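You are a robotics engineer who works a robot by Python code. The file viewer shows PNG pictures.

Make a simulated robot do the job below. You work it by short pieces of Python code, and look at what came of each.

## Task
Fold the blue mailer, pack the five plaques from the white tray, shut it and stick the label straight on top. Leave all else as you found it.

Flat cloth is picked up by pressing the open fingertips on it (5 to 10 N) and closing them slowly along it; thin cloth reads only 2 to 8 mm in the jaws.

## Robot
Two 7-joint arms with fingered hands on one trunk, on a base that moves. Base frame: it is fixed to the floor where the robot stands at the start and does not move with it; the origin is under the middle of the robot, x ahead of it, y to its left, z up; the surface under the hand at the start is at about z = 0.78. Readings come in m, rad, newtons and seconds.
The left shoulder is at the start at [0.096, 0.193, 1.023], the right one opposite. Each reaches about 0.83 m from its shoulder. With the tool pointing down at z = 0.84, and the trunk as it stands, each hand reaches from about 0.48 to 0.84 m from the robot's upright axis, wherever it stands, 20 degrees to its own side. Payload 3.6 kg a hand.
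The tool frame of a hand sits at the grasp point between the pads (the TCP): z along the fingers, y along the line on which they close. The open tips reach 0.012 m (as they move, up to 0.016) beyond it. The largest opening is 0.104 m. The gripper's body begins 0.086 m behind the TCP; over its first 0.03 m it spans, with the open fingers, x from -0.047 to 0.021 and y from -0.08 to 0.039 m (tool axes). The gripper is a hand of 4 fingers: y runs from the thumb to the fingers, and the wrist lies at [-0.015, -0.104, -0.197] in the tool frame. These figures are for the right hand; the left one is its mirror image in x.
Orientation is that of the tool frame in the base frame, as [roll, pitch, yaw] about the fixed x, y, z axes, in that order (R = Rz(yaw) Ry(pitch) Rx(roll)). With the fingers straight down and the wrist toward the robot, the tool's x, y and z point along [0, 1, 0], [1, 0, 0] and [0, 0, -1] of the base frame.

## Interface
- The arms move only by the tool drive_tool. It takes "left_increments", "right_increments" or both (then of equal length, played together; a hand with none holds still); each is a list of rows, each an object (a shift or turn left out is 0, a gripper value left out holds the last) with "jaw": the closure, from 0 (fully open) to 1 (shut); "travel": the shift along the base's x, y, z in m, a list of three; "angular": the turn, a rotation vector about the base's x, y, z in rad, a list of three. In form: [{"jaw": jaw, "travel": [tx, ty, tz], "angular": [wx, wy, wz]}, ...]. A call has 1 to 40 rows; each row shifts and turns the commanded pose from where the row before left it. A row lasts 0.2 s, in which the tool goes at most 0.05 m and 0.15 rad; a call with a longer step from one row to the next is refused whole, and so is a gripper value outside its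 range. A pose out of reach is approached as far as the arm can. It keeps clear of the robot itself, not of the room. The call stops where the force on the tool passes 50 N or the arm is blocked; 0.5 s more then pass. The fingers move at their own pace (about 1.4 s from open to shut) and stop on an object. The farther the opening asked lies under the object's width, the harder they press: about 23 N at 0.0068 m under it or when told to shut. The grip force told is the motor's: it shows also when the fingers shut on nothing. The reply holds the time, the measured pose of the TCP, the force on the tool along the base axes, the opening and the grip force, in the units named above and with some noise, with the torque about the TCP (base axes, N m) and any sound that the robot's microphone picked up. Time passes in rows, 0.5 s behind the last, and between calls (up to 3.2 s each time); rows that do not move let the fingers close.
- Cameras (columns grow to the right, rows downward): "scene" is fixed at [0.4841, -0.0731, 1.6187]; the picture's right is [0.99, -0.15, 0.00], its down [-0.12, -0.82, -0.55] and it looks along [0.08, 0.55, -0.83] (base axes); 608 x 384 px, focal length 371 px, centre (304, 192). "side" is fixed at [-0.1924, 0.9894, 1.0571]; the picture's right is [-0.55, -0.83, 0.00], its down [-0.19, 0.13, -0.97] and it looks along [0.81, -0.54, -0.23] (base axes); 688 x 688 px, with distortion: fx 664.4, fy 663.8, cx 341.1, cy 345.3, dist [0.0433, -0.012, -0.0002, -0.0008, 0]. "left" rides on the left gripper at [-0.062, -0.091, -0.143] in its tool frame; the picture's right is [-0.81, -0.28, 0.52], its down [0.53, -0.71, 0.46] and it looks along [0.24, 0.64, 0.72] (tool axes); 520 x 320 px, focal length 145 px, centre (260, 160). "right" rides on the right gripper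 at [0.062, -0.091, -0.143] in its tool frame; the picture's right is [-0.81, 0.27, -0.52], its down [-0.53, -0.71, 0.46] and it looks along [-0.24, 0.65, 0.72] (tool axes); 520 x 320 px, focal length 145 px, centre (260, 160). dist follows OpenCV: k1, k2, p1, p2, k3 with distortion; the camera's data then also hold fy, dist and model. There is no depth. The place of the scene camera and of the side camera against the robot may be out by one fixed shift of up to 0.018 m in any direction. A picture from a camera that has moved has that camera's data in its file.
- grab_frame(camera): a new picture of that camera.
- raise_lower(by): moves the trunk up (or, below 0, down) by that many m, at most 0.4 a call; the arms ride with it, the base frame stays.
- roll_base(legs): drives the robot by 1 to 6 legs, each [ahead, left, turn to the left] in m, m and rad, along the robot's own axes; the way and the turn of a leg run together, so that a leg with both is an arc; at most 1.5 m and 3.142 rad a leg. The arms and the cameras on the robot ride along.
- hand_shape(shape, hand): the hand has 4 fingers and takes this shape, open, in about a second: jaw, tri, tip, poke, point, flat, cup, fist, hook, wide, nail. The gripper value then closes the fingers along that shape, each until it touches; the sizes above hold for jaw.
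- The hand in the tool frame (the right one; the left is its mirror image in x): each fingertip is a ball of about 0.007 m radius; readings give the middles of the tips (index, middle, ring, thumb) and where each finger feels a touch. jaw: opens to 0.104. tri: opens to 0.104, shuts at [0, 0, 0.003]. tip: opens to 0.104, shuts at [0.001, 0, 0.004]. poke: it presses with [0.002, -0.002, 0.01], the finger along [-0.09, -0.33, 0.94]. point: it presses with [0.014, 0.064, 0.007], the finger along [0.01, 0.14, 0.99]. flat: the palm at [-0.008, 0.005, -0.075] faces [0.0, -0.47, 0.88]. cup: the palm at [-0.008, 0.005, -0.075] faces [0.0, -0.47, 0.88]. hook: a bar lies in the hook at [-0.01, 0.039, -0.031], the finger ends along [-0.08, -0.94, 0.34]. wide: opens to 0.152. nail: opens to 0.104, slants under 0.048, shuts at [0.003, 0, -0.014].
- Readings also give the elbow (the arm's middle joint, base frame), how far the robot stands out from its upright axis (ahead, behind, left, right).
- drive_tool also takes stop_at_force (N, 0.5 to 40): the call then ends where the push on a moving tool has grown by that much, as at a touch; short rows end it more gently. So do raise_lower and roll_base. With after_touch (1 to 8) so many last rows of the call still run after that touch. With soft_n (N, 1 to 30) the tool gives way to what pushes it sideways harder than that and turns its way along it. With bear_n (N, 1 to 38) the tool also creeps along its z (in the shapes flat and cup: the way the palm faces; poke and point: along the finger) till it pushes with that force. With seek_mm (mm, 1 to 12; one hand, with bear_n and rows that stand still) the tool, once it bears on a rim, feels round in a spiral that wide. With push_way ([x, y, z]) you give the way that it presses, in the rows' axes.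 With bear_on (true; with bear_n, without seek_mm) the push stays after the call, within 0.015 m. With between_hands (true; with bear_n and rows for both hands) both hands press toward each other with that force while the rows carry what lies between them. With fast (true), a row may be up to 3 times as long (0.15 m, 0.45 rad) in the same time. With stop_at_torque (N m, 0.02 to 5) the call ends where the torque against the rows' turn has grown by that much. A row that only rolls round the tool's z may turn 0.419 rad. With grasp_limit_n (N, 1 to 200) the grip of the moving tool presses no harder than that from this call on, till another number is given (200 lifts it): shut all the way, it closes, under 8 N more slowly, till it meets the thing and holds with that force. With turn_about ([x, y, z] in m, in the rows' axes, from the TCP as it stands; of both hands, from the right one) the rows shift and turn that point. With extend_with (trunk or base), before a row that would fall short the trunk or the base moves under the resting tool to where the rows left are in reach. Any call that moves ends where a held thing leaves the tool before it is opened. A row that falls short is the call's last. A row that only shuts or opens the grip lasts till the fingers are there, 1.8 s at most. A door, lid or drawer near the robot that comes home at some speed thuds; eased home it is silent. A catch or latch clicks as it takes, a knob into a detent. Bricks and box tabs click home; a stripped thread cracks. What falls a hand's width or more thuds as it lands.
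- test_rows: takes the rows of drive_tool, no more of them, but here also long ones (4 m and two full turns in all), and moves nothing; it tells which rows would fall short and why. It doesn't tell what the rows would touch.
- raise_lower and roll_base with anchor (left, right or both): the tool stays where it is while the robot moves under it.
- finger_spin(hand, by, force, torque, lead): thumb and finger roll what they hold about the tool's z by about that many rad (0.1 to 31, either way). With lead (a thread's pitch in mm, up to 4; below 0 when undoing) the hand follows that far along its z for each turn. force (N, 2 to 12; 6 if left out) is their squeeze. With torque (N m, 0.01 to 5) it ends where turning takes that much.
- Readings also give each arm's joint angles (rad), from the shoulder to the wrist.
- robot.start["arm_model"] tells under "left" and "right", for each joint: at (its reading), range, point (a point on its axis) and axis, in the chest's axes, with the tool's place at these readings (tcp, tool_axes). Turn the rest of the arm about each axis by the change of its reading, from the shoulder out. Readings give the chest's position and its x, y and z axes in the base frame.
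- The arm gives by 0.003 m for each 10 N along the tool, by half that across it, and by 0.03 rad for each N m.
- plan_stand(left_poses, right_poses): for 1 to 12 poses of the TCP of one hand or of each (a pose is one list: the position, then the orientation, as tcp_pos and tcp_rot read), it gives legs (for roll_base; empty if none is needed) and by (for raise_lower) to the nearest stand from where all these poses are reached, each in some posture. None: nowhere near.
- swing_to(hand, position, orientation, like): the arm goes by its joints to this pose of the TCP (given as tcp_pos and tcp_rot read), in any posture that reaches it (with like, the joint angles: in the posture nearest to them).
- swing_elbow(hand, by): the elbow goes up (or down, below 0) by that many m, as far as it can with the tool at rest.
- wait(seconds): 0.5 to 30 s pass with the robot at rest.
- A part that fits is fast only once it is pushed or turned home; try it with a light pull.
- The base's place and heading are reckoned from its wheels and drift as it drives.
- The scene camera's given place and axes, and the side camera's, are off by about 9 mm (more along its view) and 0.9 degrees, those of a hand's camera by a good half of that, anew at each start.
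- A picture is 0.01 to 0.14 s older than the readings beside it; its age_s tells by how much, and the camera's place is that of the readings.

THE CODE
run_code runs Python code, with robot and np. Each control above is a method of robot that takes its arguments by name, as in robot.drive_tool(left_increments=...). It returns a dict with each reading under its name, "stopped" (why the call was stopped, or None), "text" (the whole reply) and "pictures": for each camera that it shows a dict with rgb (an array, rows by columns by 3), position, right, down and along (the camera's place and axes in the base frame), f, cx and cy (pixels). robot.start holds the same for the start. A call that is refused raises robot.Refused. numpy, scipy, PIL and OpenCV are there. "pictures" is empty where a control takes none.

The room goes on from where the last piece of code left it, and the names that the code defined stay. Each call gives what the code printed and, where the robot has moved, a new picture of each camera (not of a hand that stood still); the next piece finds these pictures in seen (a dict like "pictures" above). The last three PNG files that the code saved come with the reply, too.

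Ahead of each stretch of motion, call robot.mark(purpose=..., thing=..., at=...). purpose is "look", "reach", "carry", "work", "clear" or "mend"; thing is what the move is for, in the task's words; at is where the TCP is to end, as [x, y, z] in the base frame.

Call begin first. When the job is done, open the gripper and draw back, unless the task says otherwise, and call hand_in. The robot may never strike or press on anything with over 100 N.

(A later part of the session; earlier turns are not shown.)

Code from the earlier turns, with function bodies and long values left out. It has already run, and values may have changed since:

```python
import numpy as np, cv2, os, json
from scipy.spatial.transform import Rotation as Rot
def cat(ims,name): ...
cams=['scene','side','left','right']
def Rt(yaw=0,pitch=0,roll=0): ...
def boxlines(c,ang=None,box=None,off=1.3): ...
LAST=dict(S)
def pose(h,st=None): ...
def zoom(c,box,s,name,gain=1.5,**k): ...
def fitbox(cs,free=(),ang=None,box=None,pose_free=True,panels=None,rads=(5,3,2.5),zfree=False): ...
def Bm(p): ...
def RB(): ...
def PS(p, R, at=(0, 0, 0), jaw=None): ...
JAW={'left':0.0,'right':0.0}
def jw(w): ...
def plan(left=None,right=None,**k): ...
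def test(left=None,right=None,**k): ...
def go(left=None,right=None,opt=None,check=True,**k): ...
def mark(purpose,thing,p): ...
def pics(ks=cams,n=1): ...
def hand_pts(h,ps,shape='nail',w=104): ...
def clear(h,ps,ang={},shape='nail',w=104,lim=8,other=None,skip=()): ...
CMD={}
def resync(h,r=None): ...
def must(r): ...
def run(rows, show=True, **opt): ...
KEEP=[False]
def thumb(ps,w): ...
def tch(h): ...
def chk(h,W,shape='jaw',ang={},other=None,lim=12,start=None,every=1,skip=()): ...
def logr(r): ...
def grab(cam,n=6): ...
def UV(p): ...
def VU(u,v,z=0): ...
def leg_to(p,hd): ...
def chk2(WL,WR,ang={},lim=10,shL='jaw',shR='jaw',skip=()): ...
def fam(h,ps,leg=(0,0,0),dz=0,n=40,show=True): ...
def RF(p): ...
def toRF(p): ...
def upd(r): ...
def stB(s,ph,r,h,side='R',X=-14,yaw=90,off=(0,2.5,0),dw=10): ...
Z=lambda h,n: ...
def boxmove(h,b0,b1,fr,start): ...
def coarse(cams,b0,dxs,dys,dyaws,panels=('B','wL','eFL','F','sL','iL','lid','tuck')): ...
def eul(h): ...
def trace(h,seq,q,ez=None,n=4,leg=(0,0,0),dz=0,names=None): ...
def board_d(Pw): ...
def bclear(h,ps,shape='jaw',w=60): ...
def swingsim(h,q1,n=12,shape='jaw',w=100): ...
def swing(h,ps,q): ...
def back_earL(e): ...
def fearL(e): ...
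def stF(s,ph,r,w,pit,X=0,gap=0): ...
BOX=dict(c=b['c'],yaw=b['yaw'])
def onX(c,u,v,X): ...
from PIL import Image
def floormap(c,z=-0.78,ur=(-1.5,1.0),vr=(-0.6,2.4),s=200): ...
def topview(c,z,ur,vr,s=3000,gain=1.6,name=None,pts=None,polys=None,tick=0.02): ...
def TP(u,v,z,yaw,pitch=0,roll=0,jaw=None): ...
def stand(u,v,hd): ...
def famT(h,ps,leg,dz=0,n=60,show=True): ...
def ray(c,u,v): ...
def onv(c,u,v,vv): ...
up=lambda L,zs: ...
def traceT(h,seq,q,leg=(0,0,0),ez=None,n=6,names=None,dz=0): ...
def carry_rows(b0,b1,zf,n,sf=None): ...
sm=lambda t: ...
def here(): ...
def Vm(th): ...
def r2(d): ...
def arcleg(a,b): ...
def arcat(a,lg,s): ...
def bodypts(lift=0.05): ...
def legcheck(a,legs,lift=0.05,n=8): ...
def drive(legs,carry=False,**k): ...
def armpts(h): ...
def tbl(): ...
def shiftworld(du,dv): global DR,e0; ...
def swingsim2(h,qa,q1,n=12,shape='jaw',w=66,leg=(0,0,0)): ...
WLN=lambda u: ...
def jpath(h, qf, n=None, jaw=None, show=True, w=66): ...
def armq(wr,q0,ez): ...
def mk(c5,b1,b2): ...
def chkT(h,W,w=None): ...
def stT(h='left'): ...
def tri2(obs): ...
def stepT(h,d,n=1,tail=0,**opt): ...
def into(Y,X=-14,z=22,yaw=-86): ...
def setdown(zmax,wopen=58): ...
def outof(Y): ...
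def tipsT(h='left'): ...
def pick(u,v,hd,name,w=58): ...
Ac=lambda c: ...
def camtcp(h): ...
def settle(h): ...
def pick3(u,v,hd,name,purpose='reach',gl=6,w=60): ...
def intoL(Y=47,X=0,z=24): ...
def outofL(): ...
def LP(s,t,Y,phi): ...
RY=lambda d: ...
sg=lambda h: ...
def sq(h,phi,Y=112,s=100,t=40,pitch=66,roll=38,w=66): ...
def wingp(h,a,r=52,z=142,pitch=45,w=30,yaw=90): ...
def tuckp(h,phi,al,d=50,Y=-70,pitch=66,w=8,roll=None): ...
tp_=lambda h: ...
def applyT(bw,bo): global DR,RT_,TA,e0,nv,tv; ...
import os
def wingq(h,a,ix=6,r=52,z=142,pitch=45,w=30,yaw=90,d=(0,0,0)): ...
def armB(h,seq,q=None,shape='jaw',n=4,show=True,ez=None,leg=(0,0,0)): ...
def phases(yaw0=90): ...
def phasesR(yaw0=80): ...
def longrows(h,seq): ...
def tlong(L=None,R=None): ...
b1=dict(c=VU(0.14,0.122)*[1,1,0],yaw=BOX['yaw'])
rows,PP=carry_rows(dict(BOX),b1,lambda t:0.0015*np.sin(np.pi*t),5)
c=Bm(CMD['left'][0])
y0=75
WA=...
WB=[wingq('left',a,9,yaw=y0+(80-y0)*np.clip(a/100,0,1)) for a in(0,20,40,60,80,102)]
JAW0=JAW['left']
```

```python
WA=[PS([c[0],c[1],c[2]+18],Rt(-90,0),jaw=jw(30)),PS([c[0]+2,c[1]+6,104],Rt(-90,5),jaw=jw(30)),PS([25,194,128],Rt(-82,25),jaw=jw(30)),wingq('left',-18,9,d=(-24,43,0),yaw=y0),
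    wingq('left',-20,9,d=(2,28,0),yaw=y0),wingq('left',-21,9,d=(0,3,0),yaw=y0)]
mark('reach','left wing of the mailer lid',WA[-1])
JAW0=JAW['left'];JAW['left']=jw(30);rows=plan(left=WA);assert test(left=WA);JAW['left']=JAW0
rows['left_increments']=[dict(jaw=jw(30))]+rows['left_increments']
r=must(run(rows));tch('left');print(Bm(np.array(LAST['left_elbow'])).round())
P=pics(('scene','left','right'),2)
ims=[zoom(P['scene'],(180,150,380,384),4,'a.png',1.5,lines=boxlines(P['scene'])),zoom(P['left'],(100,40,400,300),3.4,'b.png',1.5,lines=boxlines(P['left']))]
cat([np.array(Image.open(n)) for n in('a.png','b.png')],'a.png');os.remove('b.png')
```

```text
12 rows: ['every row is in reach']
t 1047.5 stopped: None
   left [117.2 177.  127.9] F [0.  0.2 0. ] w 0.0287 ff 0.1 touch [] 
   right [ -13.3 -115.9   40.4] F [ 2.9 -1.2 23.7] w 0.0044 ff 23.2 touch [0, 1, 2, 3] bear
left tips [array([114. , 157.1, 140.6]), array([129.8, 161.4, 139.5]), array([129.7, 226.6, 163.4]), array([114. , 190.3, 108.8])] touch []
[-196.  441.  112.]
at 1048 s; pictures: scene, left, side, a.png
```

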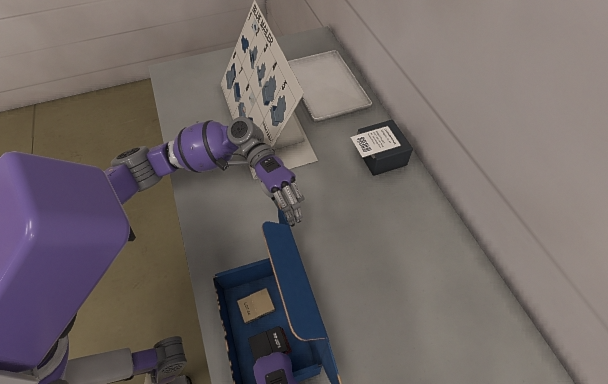

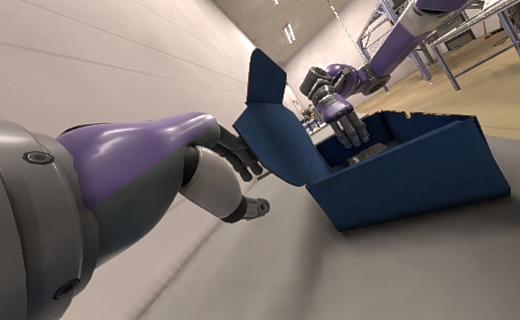

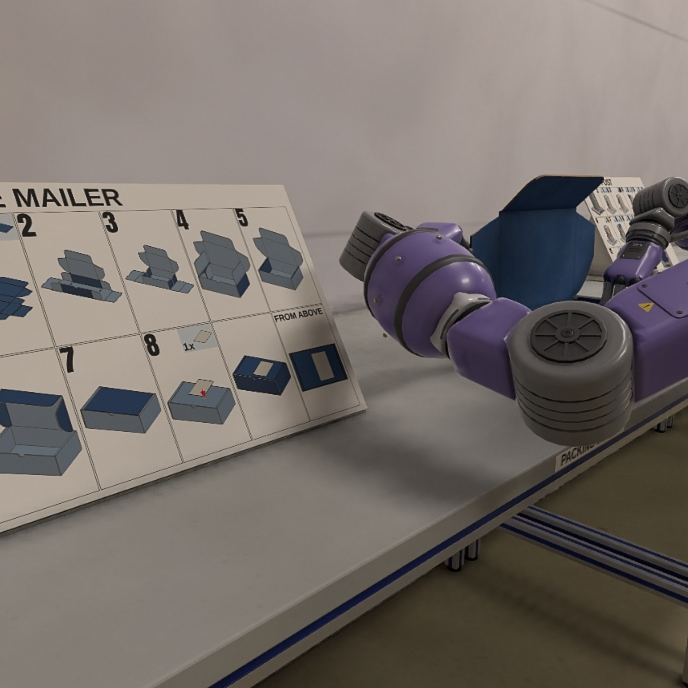

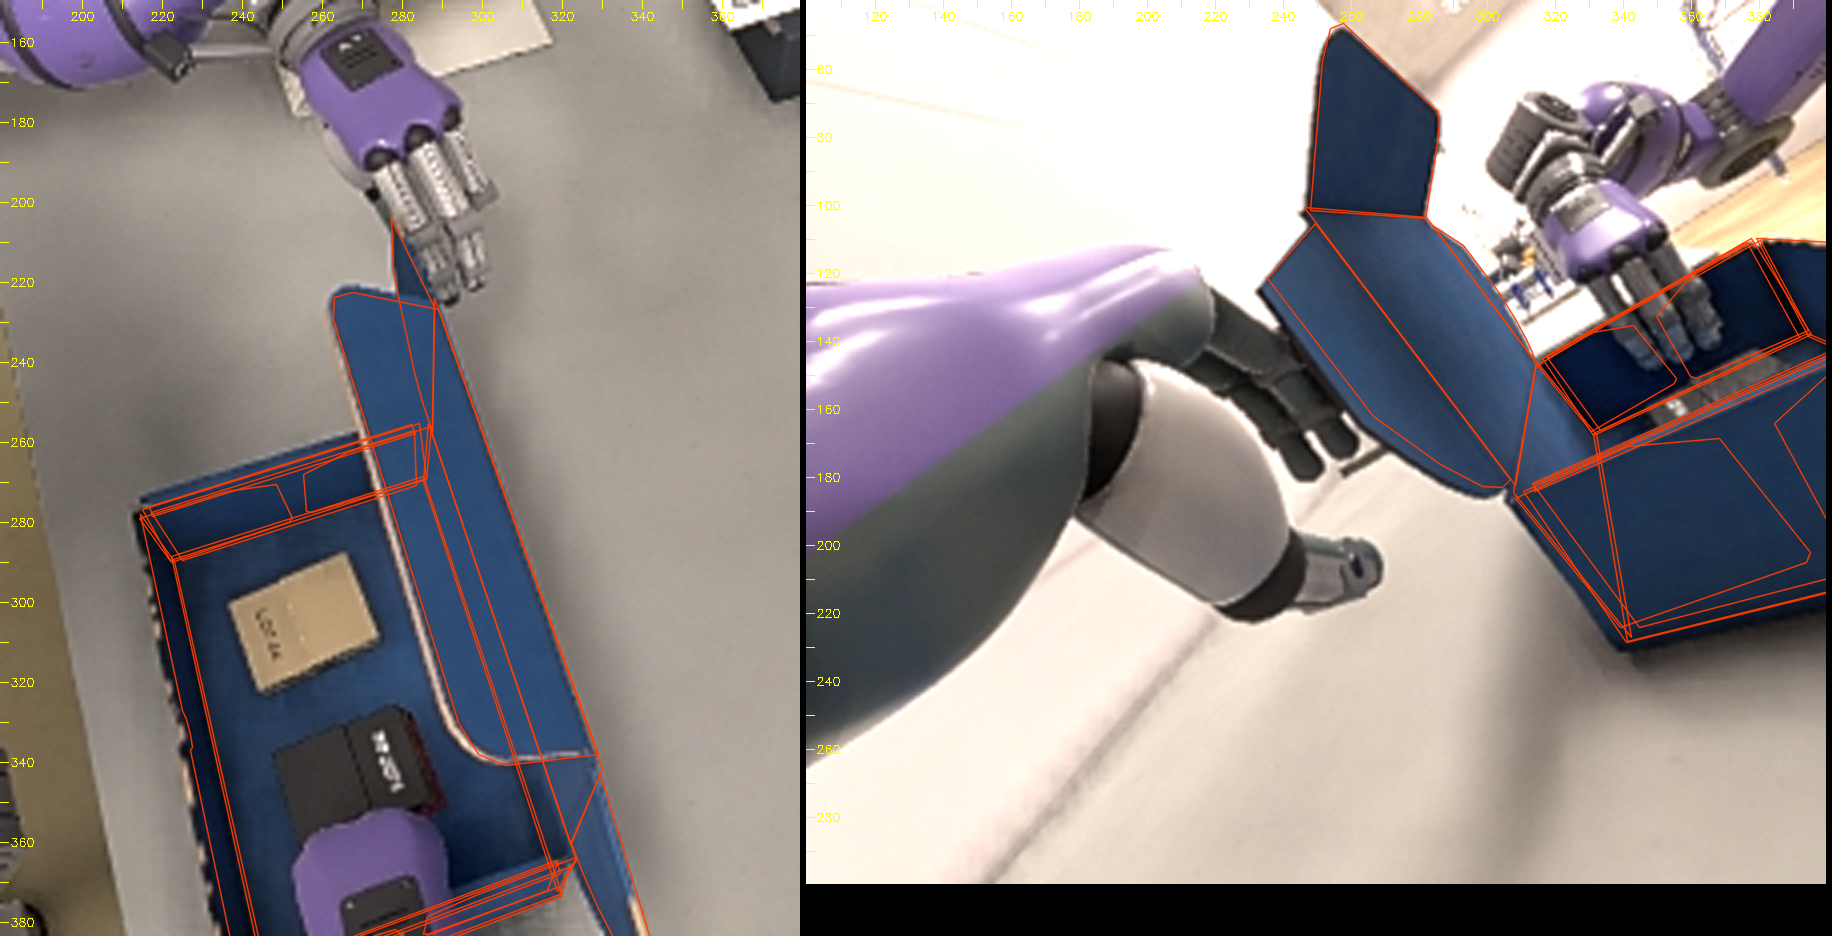

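```python
mark('work','left wing of the mailer lid',WB[-1])
r=go(left=WB,v=0.012,opt=dict(stop_at_force=9));tch('left')
P=pics(('scene','left','right','side'),2)
a2,b2=fitbox([P['scene'],P['left'],P['right']],free=('lid','tuck','wL','wR'),ang={'wL':100,'lid':5},pose_free=False)
ims=[zoom(P['scene'],(180,150,380,384),4,'a.png',1.5,lines=boxlines(P['scene'],a2)),zoom(P['left'],(100,20,400,280),3.4,'b.png',1.5,lines=boxlines(P['left'],a2))]
cat([np.array(Image.open(n)) for n in('a.png','b.png')],'a.png');os.remove('b.png')
```

```text
12 rows: ['every row is in reach']
  >> ["stopped in row 10 (left hand): the force on the tool changed by as much as was asked; the commanded pose now lies on the row's line, as far along as the tool got"]
t 1051.8 stopped: stopped in row 10 (left hand): the force on the tool changed by as much as was asked; the commanded pose now lies on the row's line, as far along as the tool got
   left [ 45.3 157.7 130.8] F [3.8 4.9 1.1] w 0.0322 ff 0.1 touch [0, 3] 
   right [ -13.7 -115.    41. ] F [-0.6 -1.9 21.9] w 0.0045 ff 23.0 touch [0, 1, 2, 3] bear
left tips [array([ 40.4, 137.1, 145.4]), array([ 57.1, 141.6, 142.5]), array([ 60.4, 206.8, 166. ]), array([ 42.9, 173.1, 111.4])] touch [array([ 38.9, 130.7, 140. ]), None, None, array([ 42.6, 167.4, 114.8])]
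fit n [42, 78, 78] rms 1.57 dxy,yaw,z [-0. -0.  0.  0.] {'lid': np.float64(11.2), 'tuck': np.float64(48.0), 'wL': np.float64(101.7), 'wR': np.float64(18.1)}
at 1052 s; pictures: scene, left, side, a.png
```

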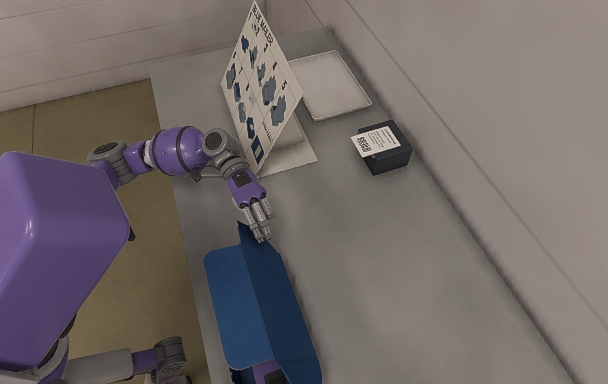

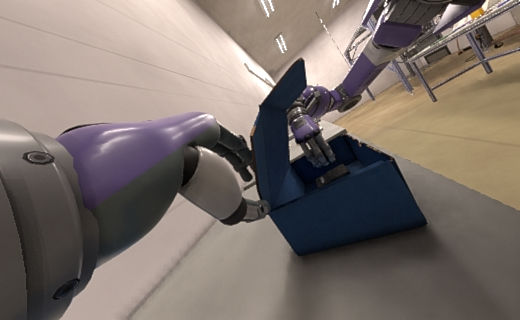

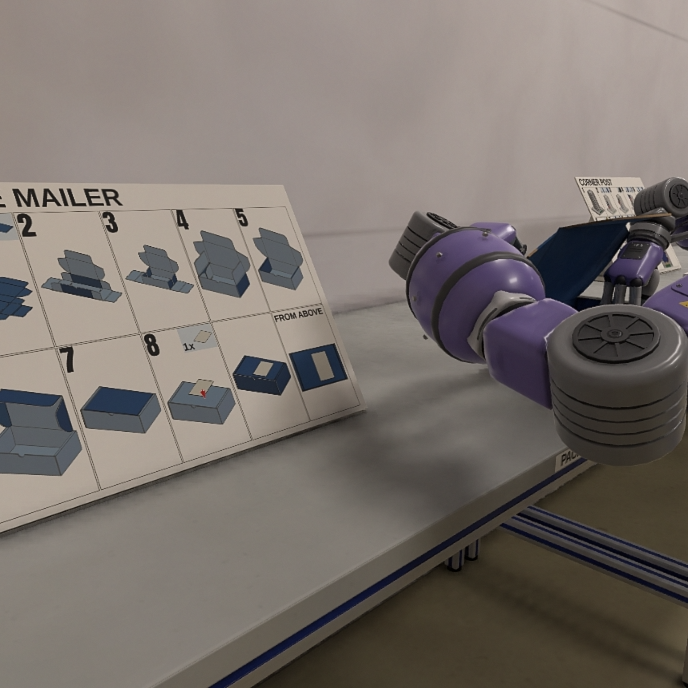

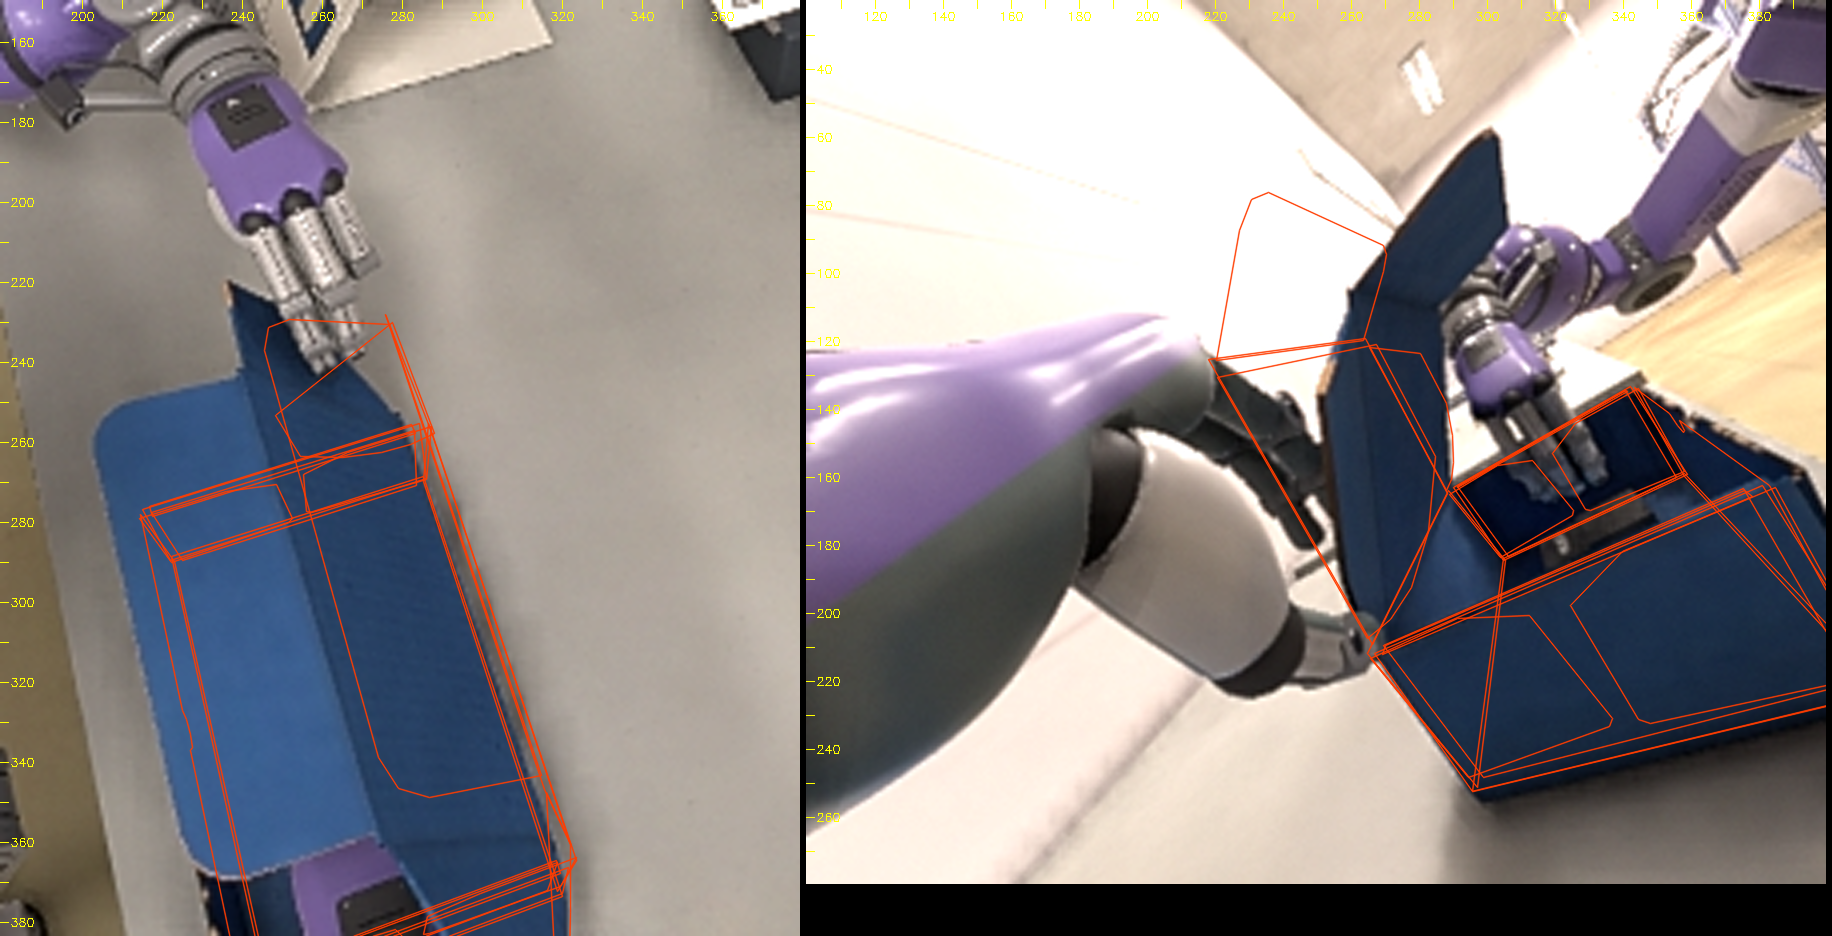

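```python
P=pics(cams,3)
a2,b2=fitbox([P['scene'],P['left'],P['right'],P['side']],free=('lid','tuck','wL','wR'),ang={'wL':8,'lid':38},pose_free=False,rads=(8,5,3,2.5))
ims=[zoom(P['scene'],(180,150,380,384),4,'a.png',1.5,lines=boxlines(P['scene'],a2)),zoom(P['left'],(140,20,440,280),3.4,'b.png',1.5,lines=boxlines(P['left'],a2))]
cat([np.array(Image.open(n)) for n in('a.png','b.png')],'a.png')
ims=[zoom(P['right'],(150,0,520,320),2.6,'c.png',2.0,lines=boxlines(P['right'],a2)),zoom(P['side'],(480,150,688,400),3.4,'b.png',1.5,lines=boxlines(P['side'],a2))]
cat([np.array(Image.open(n)) for n in('c.png','b.png')],'b.png');os.remove('c.png')
print(clear('right',pose('right'),a2,shape='jaw',w=5,lim=15,skip=('iR','sR','tR','eFR','eBR')))
```

```text
fit n [50, 125, 89, 31] rms 1.68 dxy,yaw,z [-0. -0.  0.  0.] {'lid': np.float64(36.7), 'tuck': np.float64(51.8), 'wL': np.float64(17.1), 'wR': np.float64(-4.1)}
['palm-lid 9', 'palm-wR 4', 'flange-wR -13', 'wrist-wR -8']
at 1052 s; pictures: a.png, b.png
```

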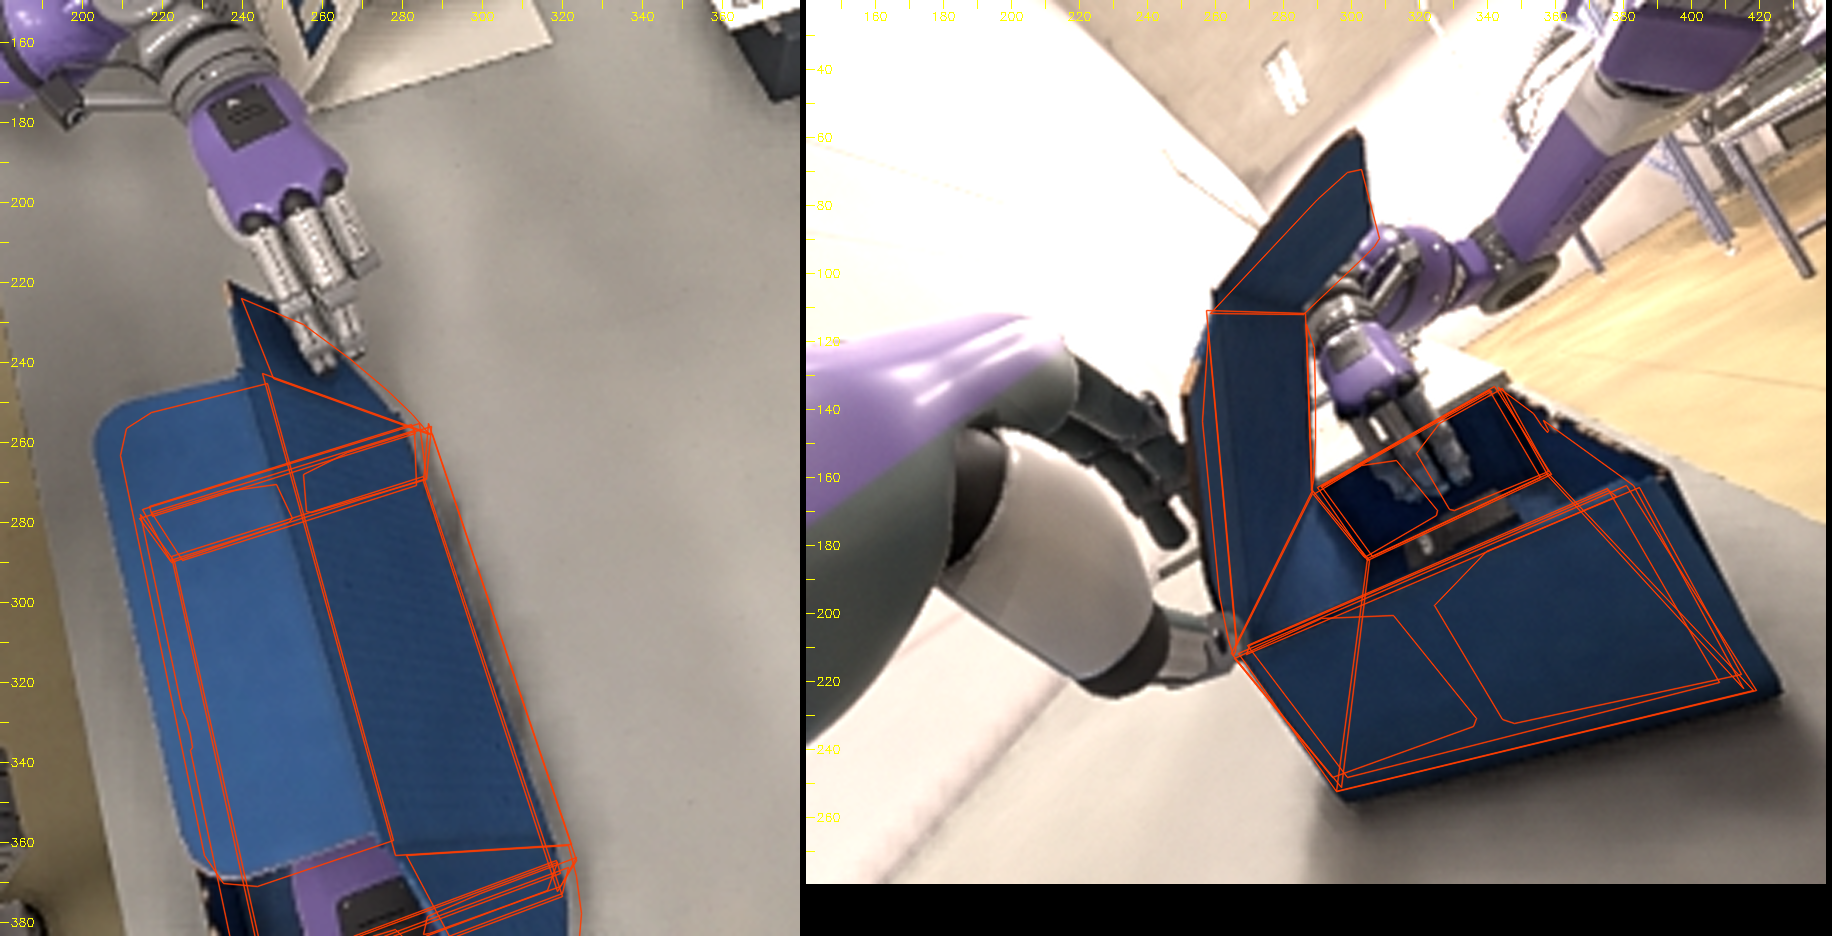

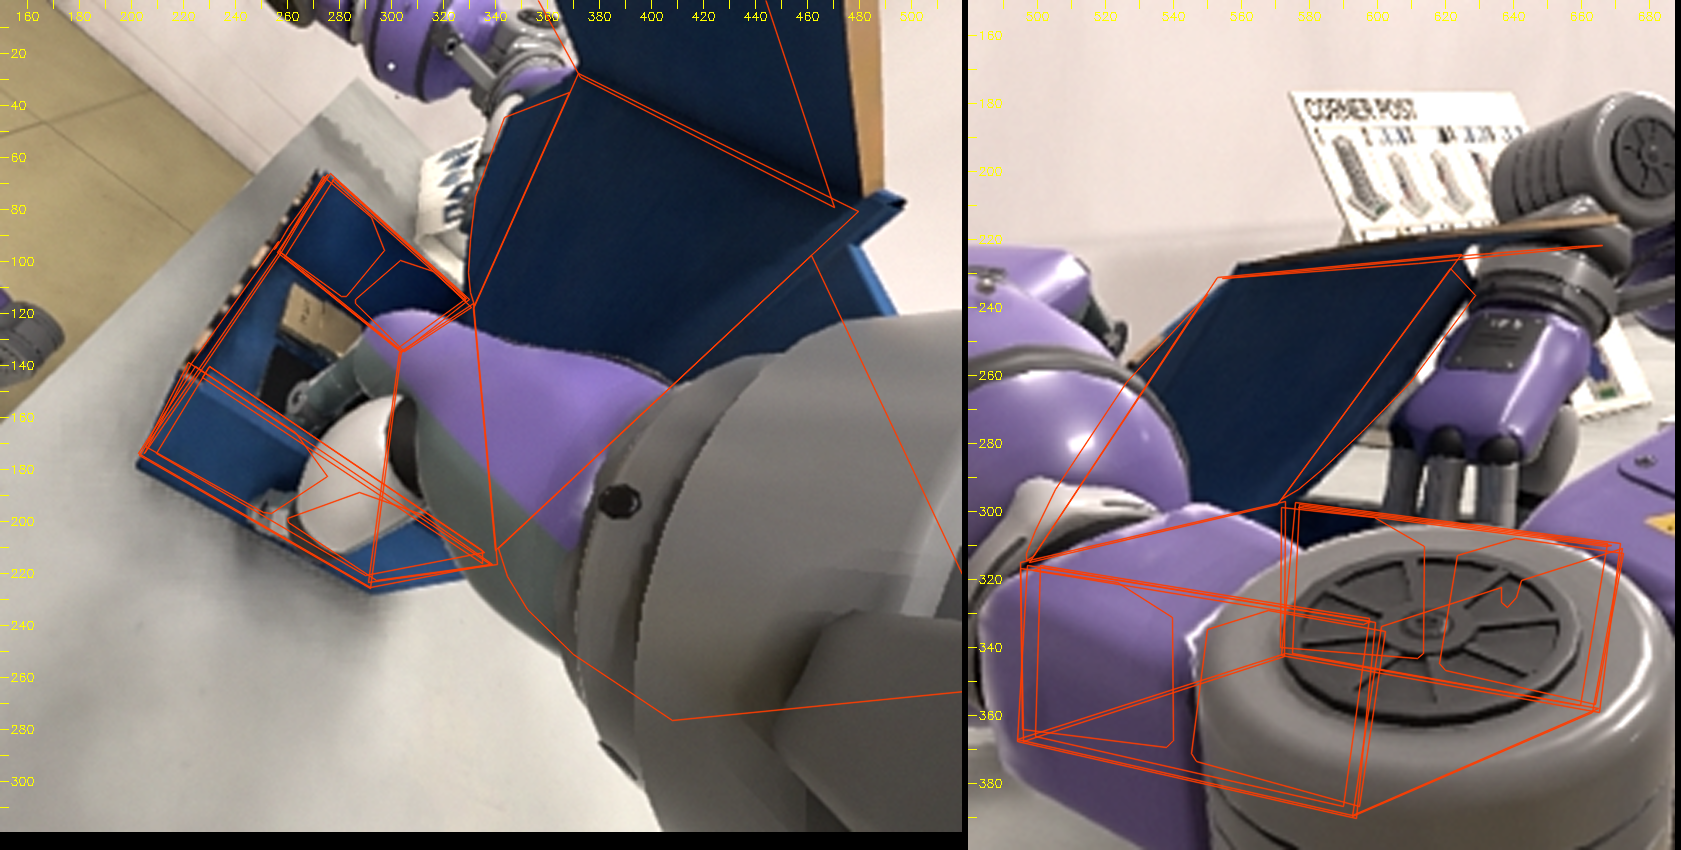

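```python
RZ=lambda d:Rot.from_euler('z',d,degrees=True).as_matrix()
def thumb_in(w,z):   # y of thumb's inner surface at tool z
    y=w/2+7;s=(104-w)/104
    return np.interp(z,[-58,-23,2],[-y+9-30*s+9,-y+4-8*s+7.5,-y+7])
def cgrip(h,a,psi,w,tau=45,phi=0,s=97,zt=-40,gap=0,tip=False,t=40,dl=(0,0,0)):
    # thumb's inner side (tool z=zt) on the wing's outer edge; or (tip) thumb tip on the wing's face at t
    g=sg(h);R=RY(-phi)@RZ(-g*psi)@RY(-tau)@Rt(-90*g,0);ar=np.radians(a)
    if tip:
        p=LP(s,t*np.sin(ar)-8.3*np.cos(ar),g*(109.5+t*np.cos(ar)+8.3*np.sin(ar)+gap),phi);at=(0,-(w/2+7),2.5)
    else:
        p=LP(s,67.5*np.sin(ar),g*(109.5+67.5*np.cos(ar)+gap),phi);at=(0,thumb_in(w,zt),zt)
    return PS(p+np.array(dl),R,at,jaw=jw(w))
A0=dict(lid=2,wL=0,wR=0,tuck=48,B=85)
for a,psi,w in((0,28,66),(10,20,66),(20,12,66),(45,12,60),(70,12,40),(80,12,30)):
    ps=cgrip('left',a,psi,w);print(a,Bm(ps[0]).round(),'thumbtip',Bm(ps[0]+ps[1]@np.array([0,-(w/2+7),2.5])/1000).round(),'idx',Bm(ps[0]+ps[1]@np.array([-6,(w/2+7),3])/1000).round(),clear('left',ps,{**A0,'lid':5,'wL':a},shape='jaw',w=w,lim=15))
for phi in(0,20,30,40,45):
    ps=cgrip('left',96,12,3,s=70,tip=True,phi=phi);print(phi,Bm(ps[0]).round(),clear('left',ps,{**A0,'lid':5+phi,'wL':96},shape='jaw',w=3,lim=15,other=hand_pts('right',cgrip('right',96,12,3,s=70,tip=True,phi=phi),'jaw',3)))
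def cseq(h):
    return [PS([-10,sg(h)*190,140],Rt(-85*sg(h),25)),cgrip(h,0,28,100,dl=(-60,sg(h)*30,30)),cgrip(h,0,28,66),cgrip(h,20,12,66),cgrip(h,70,12,40),cgrip(h,96,12,3,s=70,tip=True),cgrip(h,96,12,3,s=70,tip=True,phi=20),cgrip(h,96,12,3,s=70,tip=True,phi=40),cgrip(h,96,12,30,s=70,tip=True,phi=40,dl=(-80,sg(h)*30,10))]
for back in(-0.10,-0.14):
    for h in('left','right'):
        print(h,back);armB(h,cseq(h),leg=(back,0,0))
```

```text
0 [ 93. 135. 147.] thumbtip [113. 170. 146.] idx [ 72. 101. 141.] ['f-lid -8', 'th-wL -2', 'f-wL 4']
10 [ 87. 136. 147.] thumbtip [102. 173. 146.] idx [ 71.  99. 141.] ['f-lid -8', 'palm-tuck 15', 'th-wL -2', 'f-wL 5']
20 [ 81. 136. 147.] thumbtip [ 91. 174. 146.] idx [ 70.  97. 141.] ['f-lid -8', 'palm-tuck 14', 'th-wL -2', 'f-wL 6']
45 [ 57. 122. 147.] thumbtip [ 66. 158. 146.] idx [ 47.  86. 141.] ['f-lid 6', 'th-wL -2']
70 [ 42. 103. 147.] thumbtip [ 50. 129. 146.] idx [ 35.  77. 141.] ['th-wL -5']
80 [ 40.  95. 147.] thumbtip [ 46. 116. 146.] idx [ 33.  74. 141.] ['th-wL -8']
0 [ 39. 106. 150.] ['th-wL -0', 'f-wL -2']
20 [ 17. 106. 131.] ['th-wL -0', 'f-wL -2']
30 [  9. 106. 119.] ['th-wL -0', 'f-wL -2']
40 [  3. 106. 105.] ['palm-F 5', 'f-F 9', 'th-wL -0', 'f-wL -2', 'palm-tL 14', 'palm-iL 14']
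45 [  1. 106.  98.] ['palm-F -9', 'f-F -4', 'palm-eFL 5', 'th-wL -0', 'f-wL -2', 'palm-sL 6', 'th-sL 10', 'palm-tL 6', 'th-tL 10', 'f-tL 11', 'palm-iL 6', 'th-iL 11', 'f-iL 11']
left -0.1
 0 [-10. 190. 140.] [ 1.67  0.94 -0.65  1.55  2.15 -1.42 -0.97] err 0 elb [-268.  438.  162.] d 0.470 board hand 155 arm 151 bench 131
 1 [ 28. 156. 177.] [ 1.74  0.87 -0.61  1.73  1.88 -1.37 -1.59] err 0 elb [-249.  425.  168.] d 0.433 board hand 171 arm 168 bench 125
 2 [ 93. 135. 147.] [ 1.79  0.69 -0.69  1.46  1.79 -1.37 -1.73] err 0 elb [-210.  383.  163.] d 0.487 board hand 166 arm 158 bench 104
 3 [ 81. 136. 147.] [ 1.74  0.8  -0.72  1.74  1.58 -1.17 -1.33] err 0 elb [-233.  407.  159.] d 0.432 board hand 177 arm 171 bench 104
 4 [ 42. 103. 147.] [ 1.72  0.82 -0.74  1.93  1.5  -1.14 -1.14] err 0 elb [-239.  412.  156.] d 0.390 board hand 221 arm 217 bench 109
 5 [ 39. 106. 150.] [ 1.72  0.83 -0.73  1.94  1.51 -1.14 -1.14] err 0 elb [-241.  414.  157.] d 0.387 board hand 256 arm 240 bench 110
 6 [ 17. 106. 131.] [ 1.45  0.98 -0.69  2.23  1.19 -0.8  -1.17] err 0 elb [-299.  446.  131.] d 0.317 board hand 264 arm 249 bench 113
 7 [  3. 106. 105.] [ 1.08  1.02 -0.63  2.33  0.71 -0.44 -1.21] err 0 elb [-354.  453.   95.] d 0.291 board hand 249 arm 271 bench 93
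 8 [-79. 122. 113.] [ 0.94  1.35 -0.66  2.48  0.16 -0.19 -0.58] err 40 elb [-404.  496.  171.] d 0.250 board hand 262 arm 289 bench 106
right -0.1
 0 [ -10. -190.  140.] [ 1.62  0.98 -0.6   1.57 -0.99  1.42  2.18] err 0 elb [-268. -439.  161.] d 0.466 board hand 563 arm 736 bench 138
 1 [  28. -156.  177.] [ 1.69  0.91 -0.55  1.76 -1.26  1.38  1.56] err 0 elb [-247. -425.  166.] d 0.428 board hand 522 arm 696 bench 129
 2 [  93. -135.  147.] [ 1.76  0.73 -0.64  1.49 -1.35  1.38  1.42] err 0 elb [-208. -383.  160.] d 0.481 board hand 489 arm 653 bench 104
 3 [  81. -136.  147.] [ 1.69  0.84 -0.66  1.77 -1.57  1.18  1.82] err 0 elb [-232. -407.  156.] d 0.426 board hand 489 arm 644 bench 105
 4 [  42. -103.  147.] [ 1.67  0.86 -0.68  1.96 -1.64  1.15  2.  ] err 0 elb [-238. -411.  153.] d 0.384 board hand 465 arm 625 bench 112
 5 [  39. -106.  150.] [ 1.67  0.87 -0.67  1.97 -1.63  1.15  2.01] err 0 elb [-240. -414.  154.] d 0.381 board hand 465 arm 626 bench 113
 6 [  17. -106.  131.] [ 1.38  1.03 -0.62  2.25 -1.95  0.8   1.97] err 0 elb [-299. -447.  132.] d 0.311 board hand 469 arm 632 bench 119
 7 [   3. -106.  105.] [ 1.    1.06 -0.55  2.35 -2.44  0.43  1.95] err 0 elb [-354. -454.   98.] d 0.286 board hand 472 arm 636 bench 99
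 8 [ -79. -122.  113.] [ 0.57  1.31 -0.26  2.48 -2.59  0.18  2.14] err 45 elb [-413. -490.  155.] d 0.250 board hand 481 arm 648 bench 112
left -0.14
 0 [-10. 190. 140.] [ 1.77  0.82 -0.7   1.33  2.1  -1.49 -1.04] err 0 elb [-276.  413.  169.] d 0.508 board hand 155 arm 151 bench 141
 1 [ 28. 156. 177.] [ 1.82  0.78 -0.66  1.54  1.86 -1.4  -1.68] err 0 elb [-265.  404.  176.] d 0.471 board hand 171 arm 168 bench 140
 2 [ 93. 135. 147.] [ 1.88  0.59 -0.73  1.22  1.79 -1.4  -1.85] err 0 elb [-227.  356.  179.] d 0.526 board hand 166 arm 158 bench 125
 3 [ 81. 136. 147.] [ 1.81  0.71 -0.76  1.54  1.59 -1.18 -1.44] err 0 elb [-252.  386.  167.] d 0.471 board hand 177 arm 171 bench 123
 4 [ 42. 103. 147.] [ 1.78  0.75 -0.78  1.75  1.52 -1.14 -1.25] err 0 elb [-260.  394.  162.] d 0.429 board hand 221 arm 220 bench 126
 5 [ 39. 106. 150.] [ 1.78  0.76 -0.77  1.76  1.53 -1.14 -1.24] err 0 elb [-262.  396.  163.] d 0.427 board hand 256 arm 248 bench 126
 6 [ 17. 106. 131.] [ 1.52  0.91 -0.74  2.07  1.25 -0.8  -1.29] err 0 elb [-317.  431.  130.] d 0.357 board hand 264 arm 257 bench 129
 7 [  3. 106. 105.] [ 1.21  0.96 -0.7   2.18  0.86 -0.42 -1.35] err 0 elb [-367.  441.   94.] d 0.329 board hand 249 arm 274 bench 95
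 8 [-79. 122. 113.] [ 0.86  1.15 -0.44  2.48  0.68 -0.41 -1.14] err 0 elb [-435.  474.  114.] d 0.252 board hand 262 arm 289 bench 108
right -0.14
 0 [ -10. -190.  140.] [ 1.72  0.86 -0.64  1.36 -1.05  1.49  2.12] err 0 elb [-274. -414.  164.] d 0.503 board hand 563 arm 736 bench 143
 1 [  28. -156.  177.] [ 1.77  0.81 -0.6   1.57 -1.3   1.42  1.48] err 0 elb [-261. -403.  171.] d 0.466 board hand 522 arm 696 bench 141
 2 [  93. -135.  147.] [ 1.85  0.63 -0.68  1.26 -1.38  1.42  1.31] err 0 elb [-224. -357.  173.] d 0.520 board hand 489 arm 653 bench 123
 3 [  81. -136.  147.] [ 1.77  0.74 -0.7   1.57 -1.57  1.2   1.72] err 0 elb [-249. -385.  161.] d 0.465 board hand 489 arm 644 bench 122
 4 [  42. -103.  147.] [ 1.73  0.77 -0.72  1.78 -1.64  1.16  1.9 ] err 0 elb [-257. -393.  156.] d 0.423 board hand 465 arm 625 bench 126
 5 [  39. -106.  150.] [ 1.73  0.78 -0.71  1.79 -1.63  1.17  1.91] err 0 elb [-259. -395.  157.] d 0.421 board hand 465 arm 626 bench 127
 6 [  17. -106.  131.] [ 1.46  0.94 -0.66  2.1  -1.89  0.82  1.86] err 0 elb [-315. -430.  126.] d 0.350 board hand 469 arm 632 bench 131
 7 [   3. -106.  105.] [ 1.13  0.99 -0.62  2.21 -2.28  0.43  1.78] err 0 elb [-367. -441.   92.] d 0.323 board hand 472 arm 636 bench 100
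 8 [ -79. -122.  113.] [ 0.74  1.17 -0.33  2.48 -2.46  0.39  1.99] err 4 elb [-434. -474.  117.] d 0.250 board hand 481 arm 648 bench 112
at 1052 s; pictures: none, as the robot has not moved
```

```python
resync('left');c=Bm(CMD['left'][0]);R_=RB().T@CMD['left'][1]
W=[PS(c+[14,12,0],R_),PS([92,186,129],R_),PS([94,222,130],R_),PS([40,226,140],RZ(-4)@Rt(-80,38))]
q,o=armB('left',[CMD['left']]+W);assert o[:,0].min()>30
mark('mend','left wing of the mailer lid',W[-1])
r=must(go(left=W,v=0.025))
P=pics(cams,3)
a2,b2=fitbox([P['scene'],P['left'],P['right'],P['side']],free=('lid','tuck','wL','wR','B'),ang={'wL':2,'lid':10},rads=(8,5,3,2.5))
ims=[zoom(P['scene'],(180,150,380,384),4,'a.png',1.5,lines=boxlines(P['scene'],a2,b2)),zoom(P['left'],(140,20,440,280),3.4,'b.png',1.5,lines=boxlines(P['left'],a2,b2))]
cat([np.array(Image.open(n)) for n in('a.png','b.png')],'a.png')
ims=[zoom(P['right'],(150,0,520,320),2.6,'c.png',2.0,lines=boxlines(P['right'],a2,b2)),zoom(P['side'],(480,150,688,400),3.4,'b.png',1.5,lines=boxlines(P['side'],a2,b2))]
cat([np.array(Image.open(n)) for n in('c.png','b.png')],'b.png');os.remove('c.png')
```

```text
0 [ 45. 157. 130.] [ 1.17  1.07 -0.39  1.87  2.4  -1.   -1.12] err 0 elb [-247.  466.  121.] d 0.404 board hand 98 arm 91 bench 82
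 1 [ 59. 169. 130.] [ 1.21  1.04 -0.4   1.79  2.4  -1.05 -1.14] err 0 elb [-238.  462.  119.] d 0.421 board hand 84 arm 77 bench 76
 2 [ 92. 186. 129.] [ 1.32  0.97 -0.45  1.61  2.37 -1.16 -1.16] err 0 elb [-212.  449.  117.] d 0.459 board hand 51 arm 47 bench 61
 3 [ 94. 222. 130.] [ 1.33  0.99 -0.42  1.51  2.41 -1.26 -1.21] err 0 elb [-215.  454.  123.] d 0.477 board hand 43 arm 45 bench 63
 4 [ 40. 226. 140.] [ 1.31  1.12 -0.41  1.67  2.43 -1.33 -1.15] err 0 elb [-240.  474.  147.] d 0.447 board hand 55 arm 56 bench 76
8 rows: ['every row is in reach']
t 1053.9 stopped: None
   left [ 37.7 224.4 137.8] F [-0.1  0.5 -0.5] w 0.0285 ff 0.0 touch [] 
   right [ -13.7 -115.    40.9] F [ 1.  -0.7 23.1] w 0.0045 ff 23.5 touch [0, 1, 2, 3] bear
fit n [69, 181, 123, 62] rms 1.42 dxy,yaw,z [-3.08 -4.22  1.69  0.  ] {'lid': np.float64(4.1), 'tuck': np.float64(50.1), 'wL': np.float64(-1.1), 'wR': np.float64(-0.8), 'B': np.float64(90.7)}
at 1054 s; pictures: scene, left, side, a.png, b.png
```

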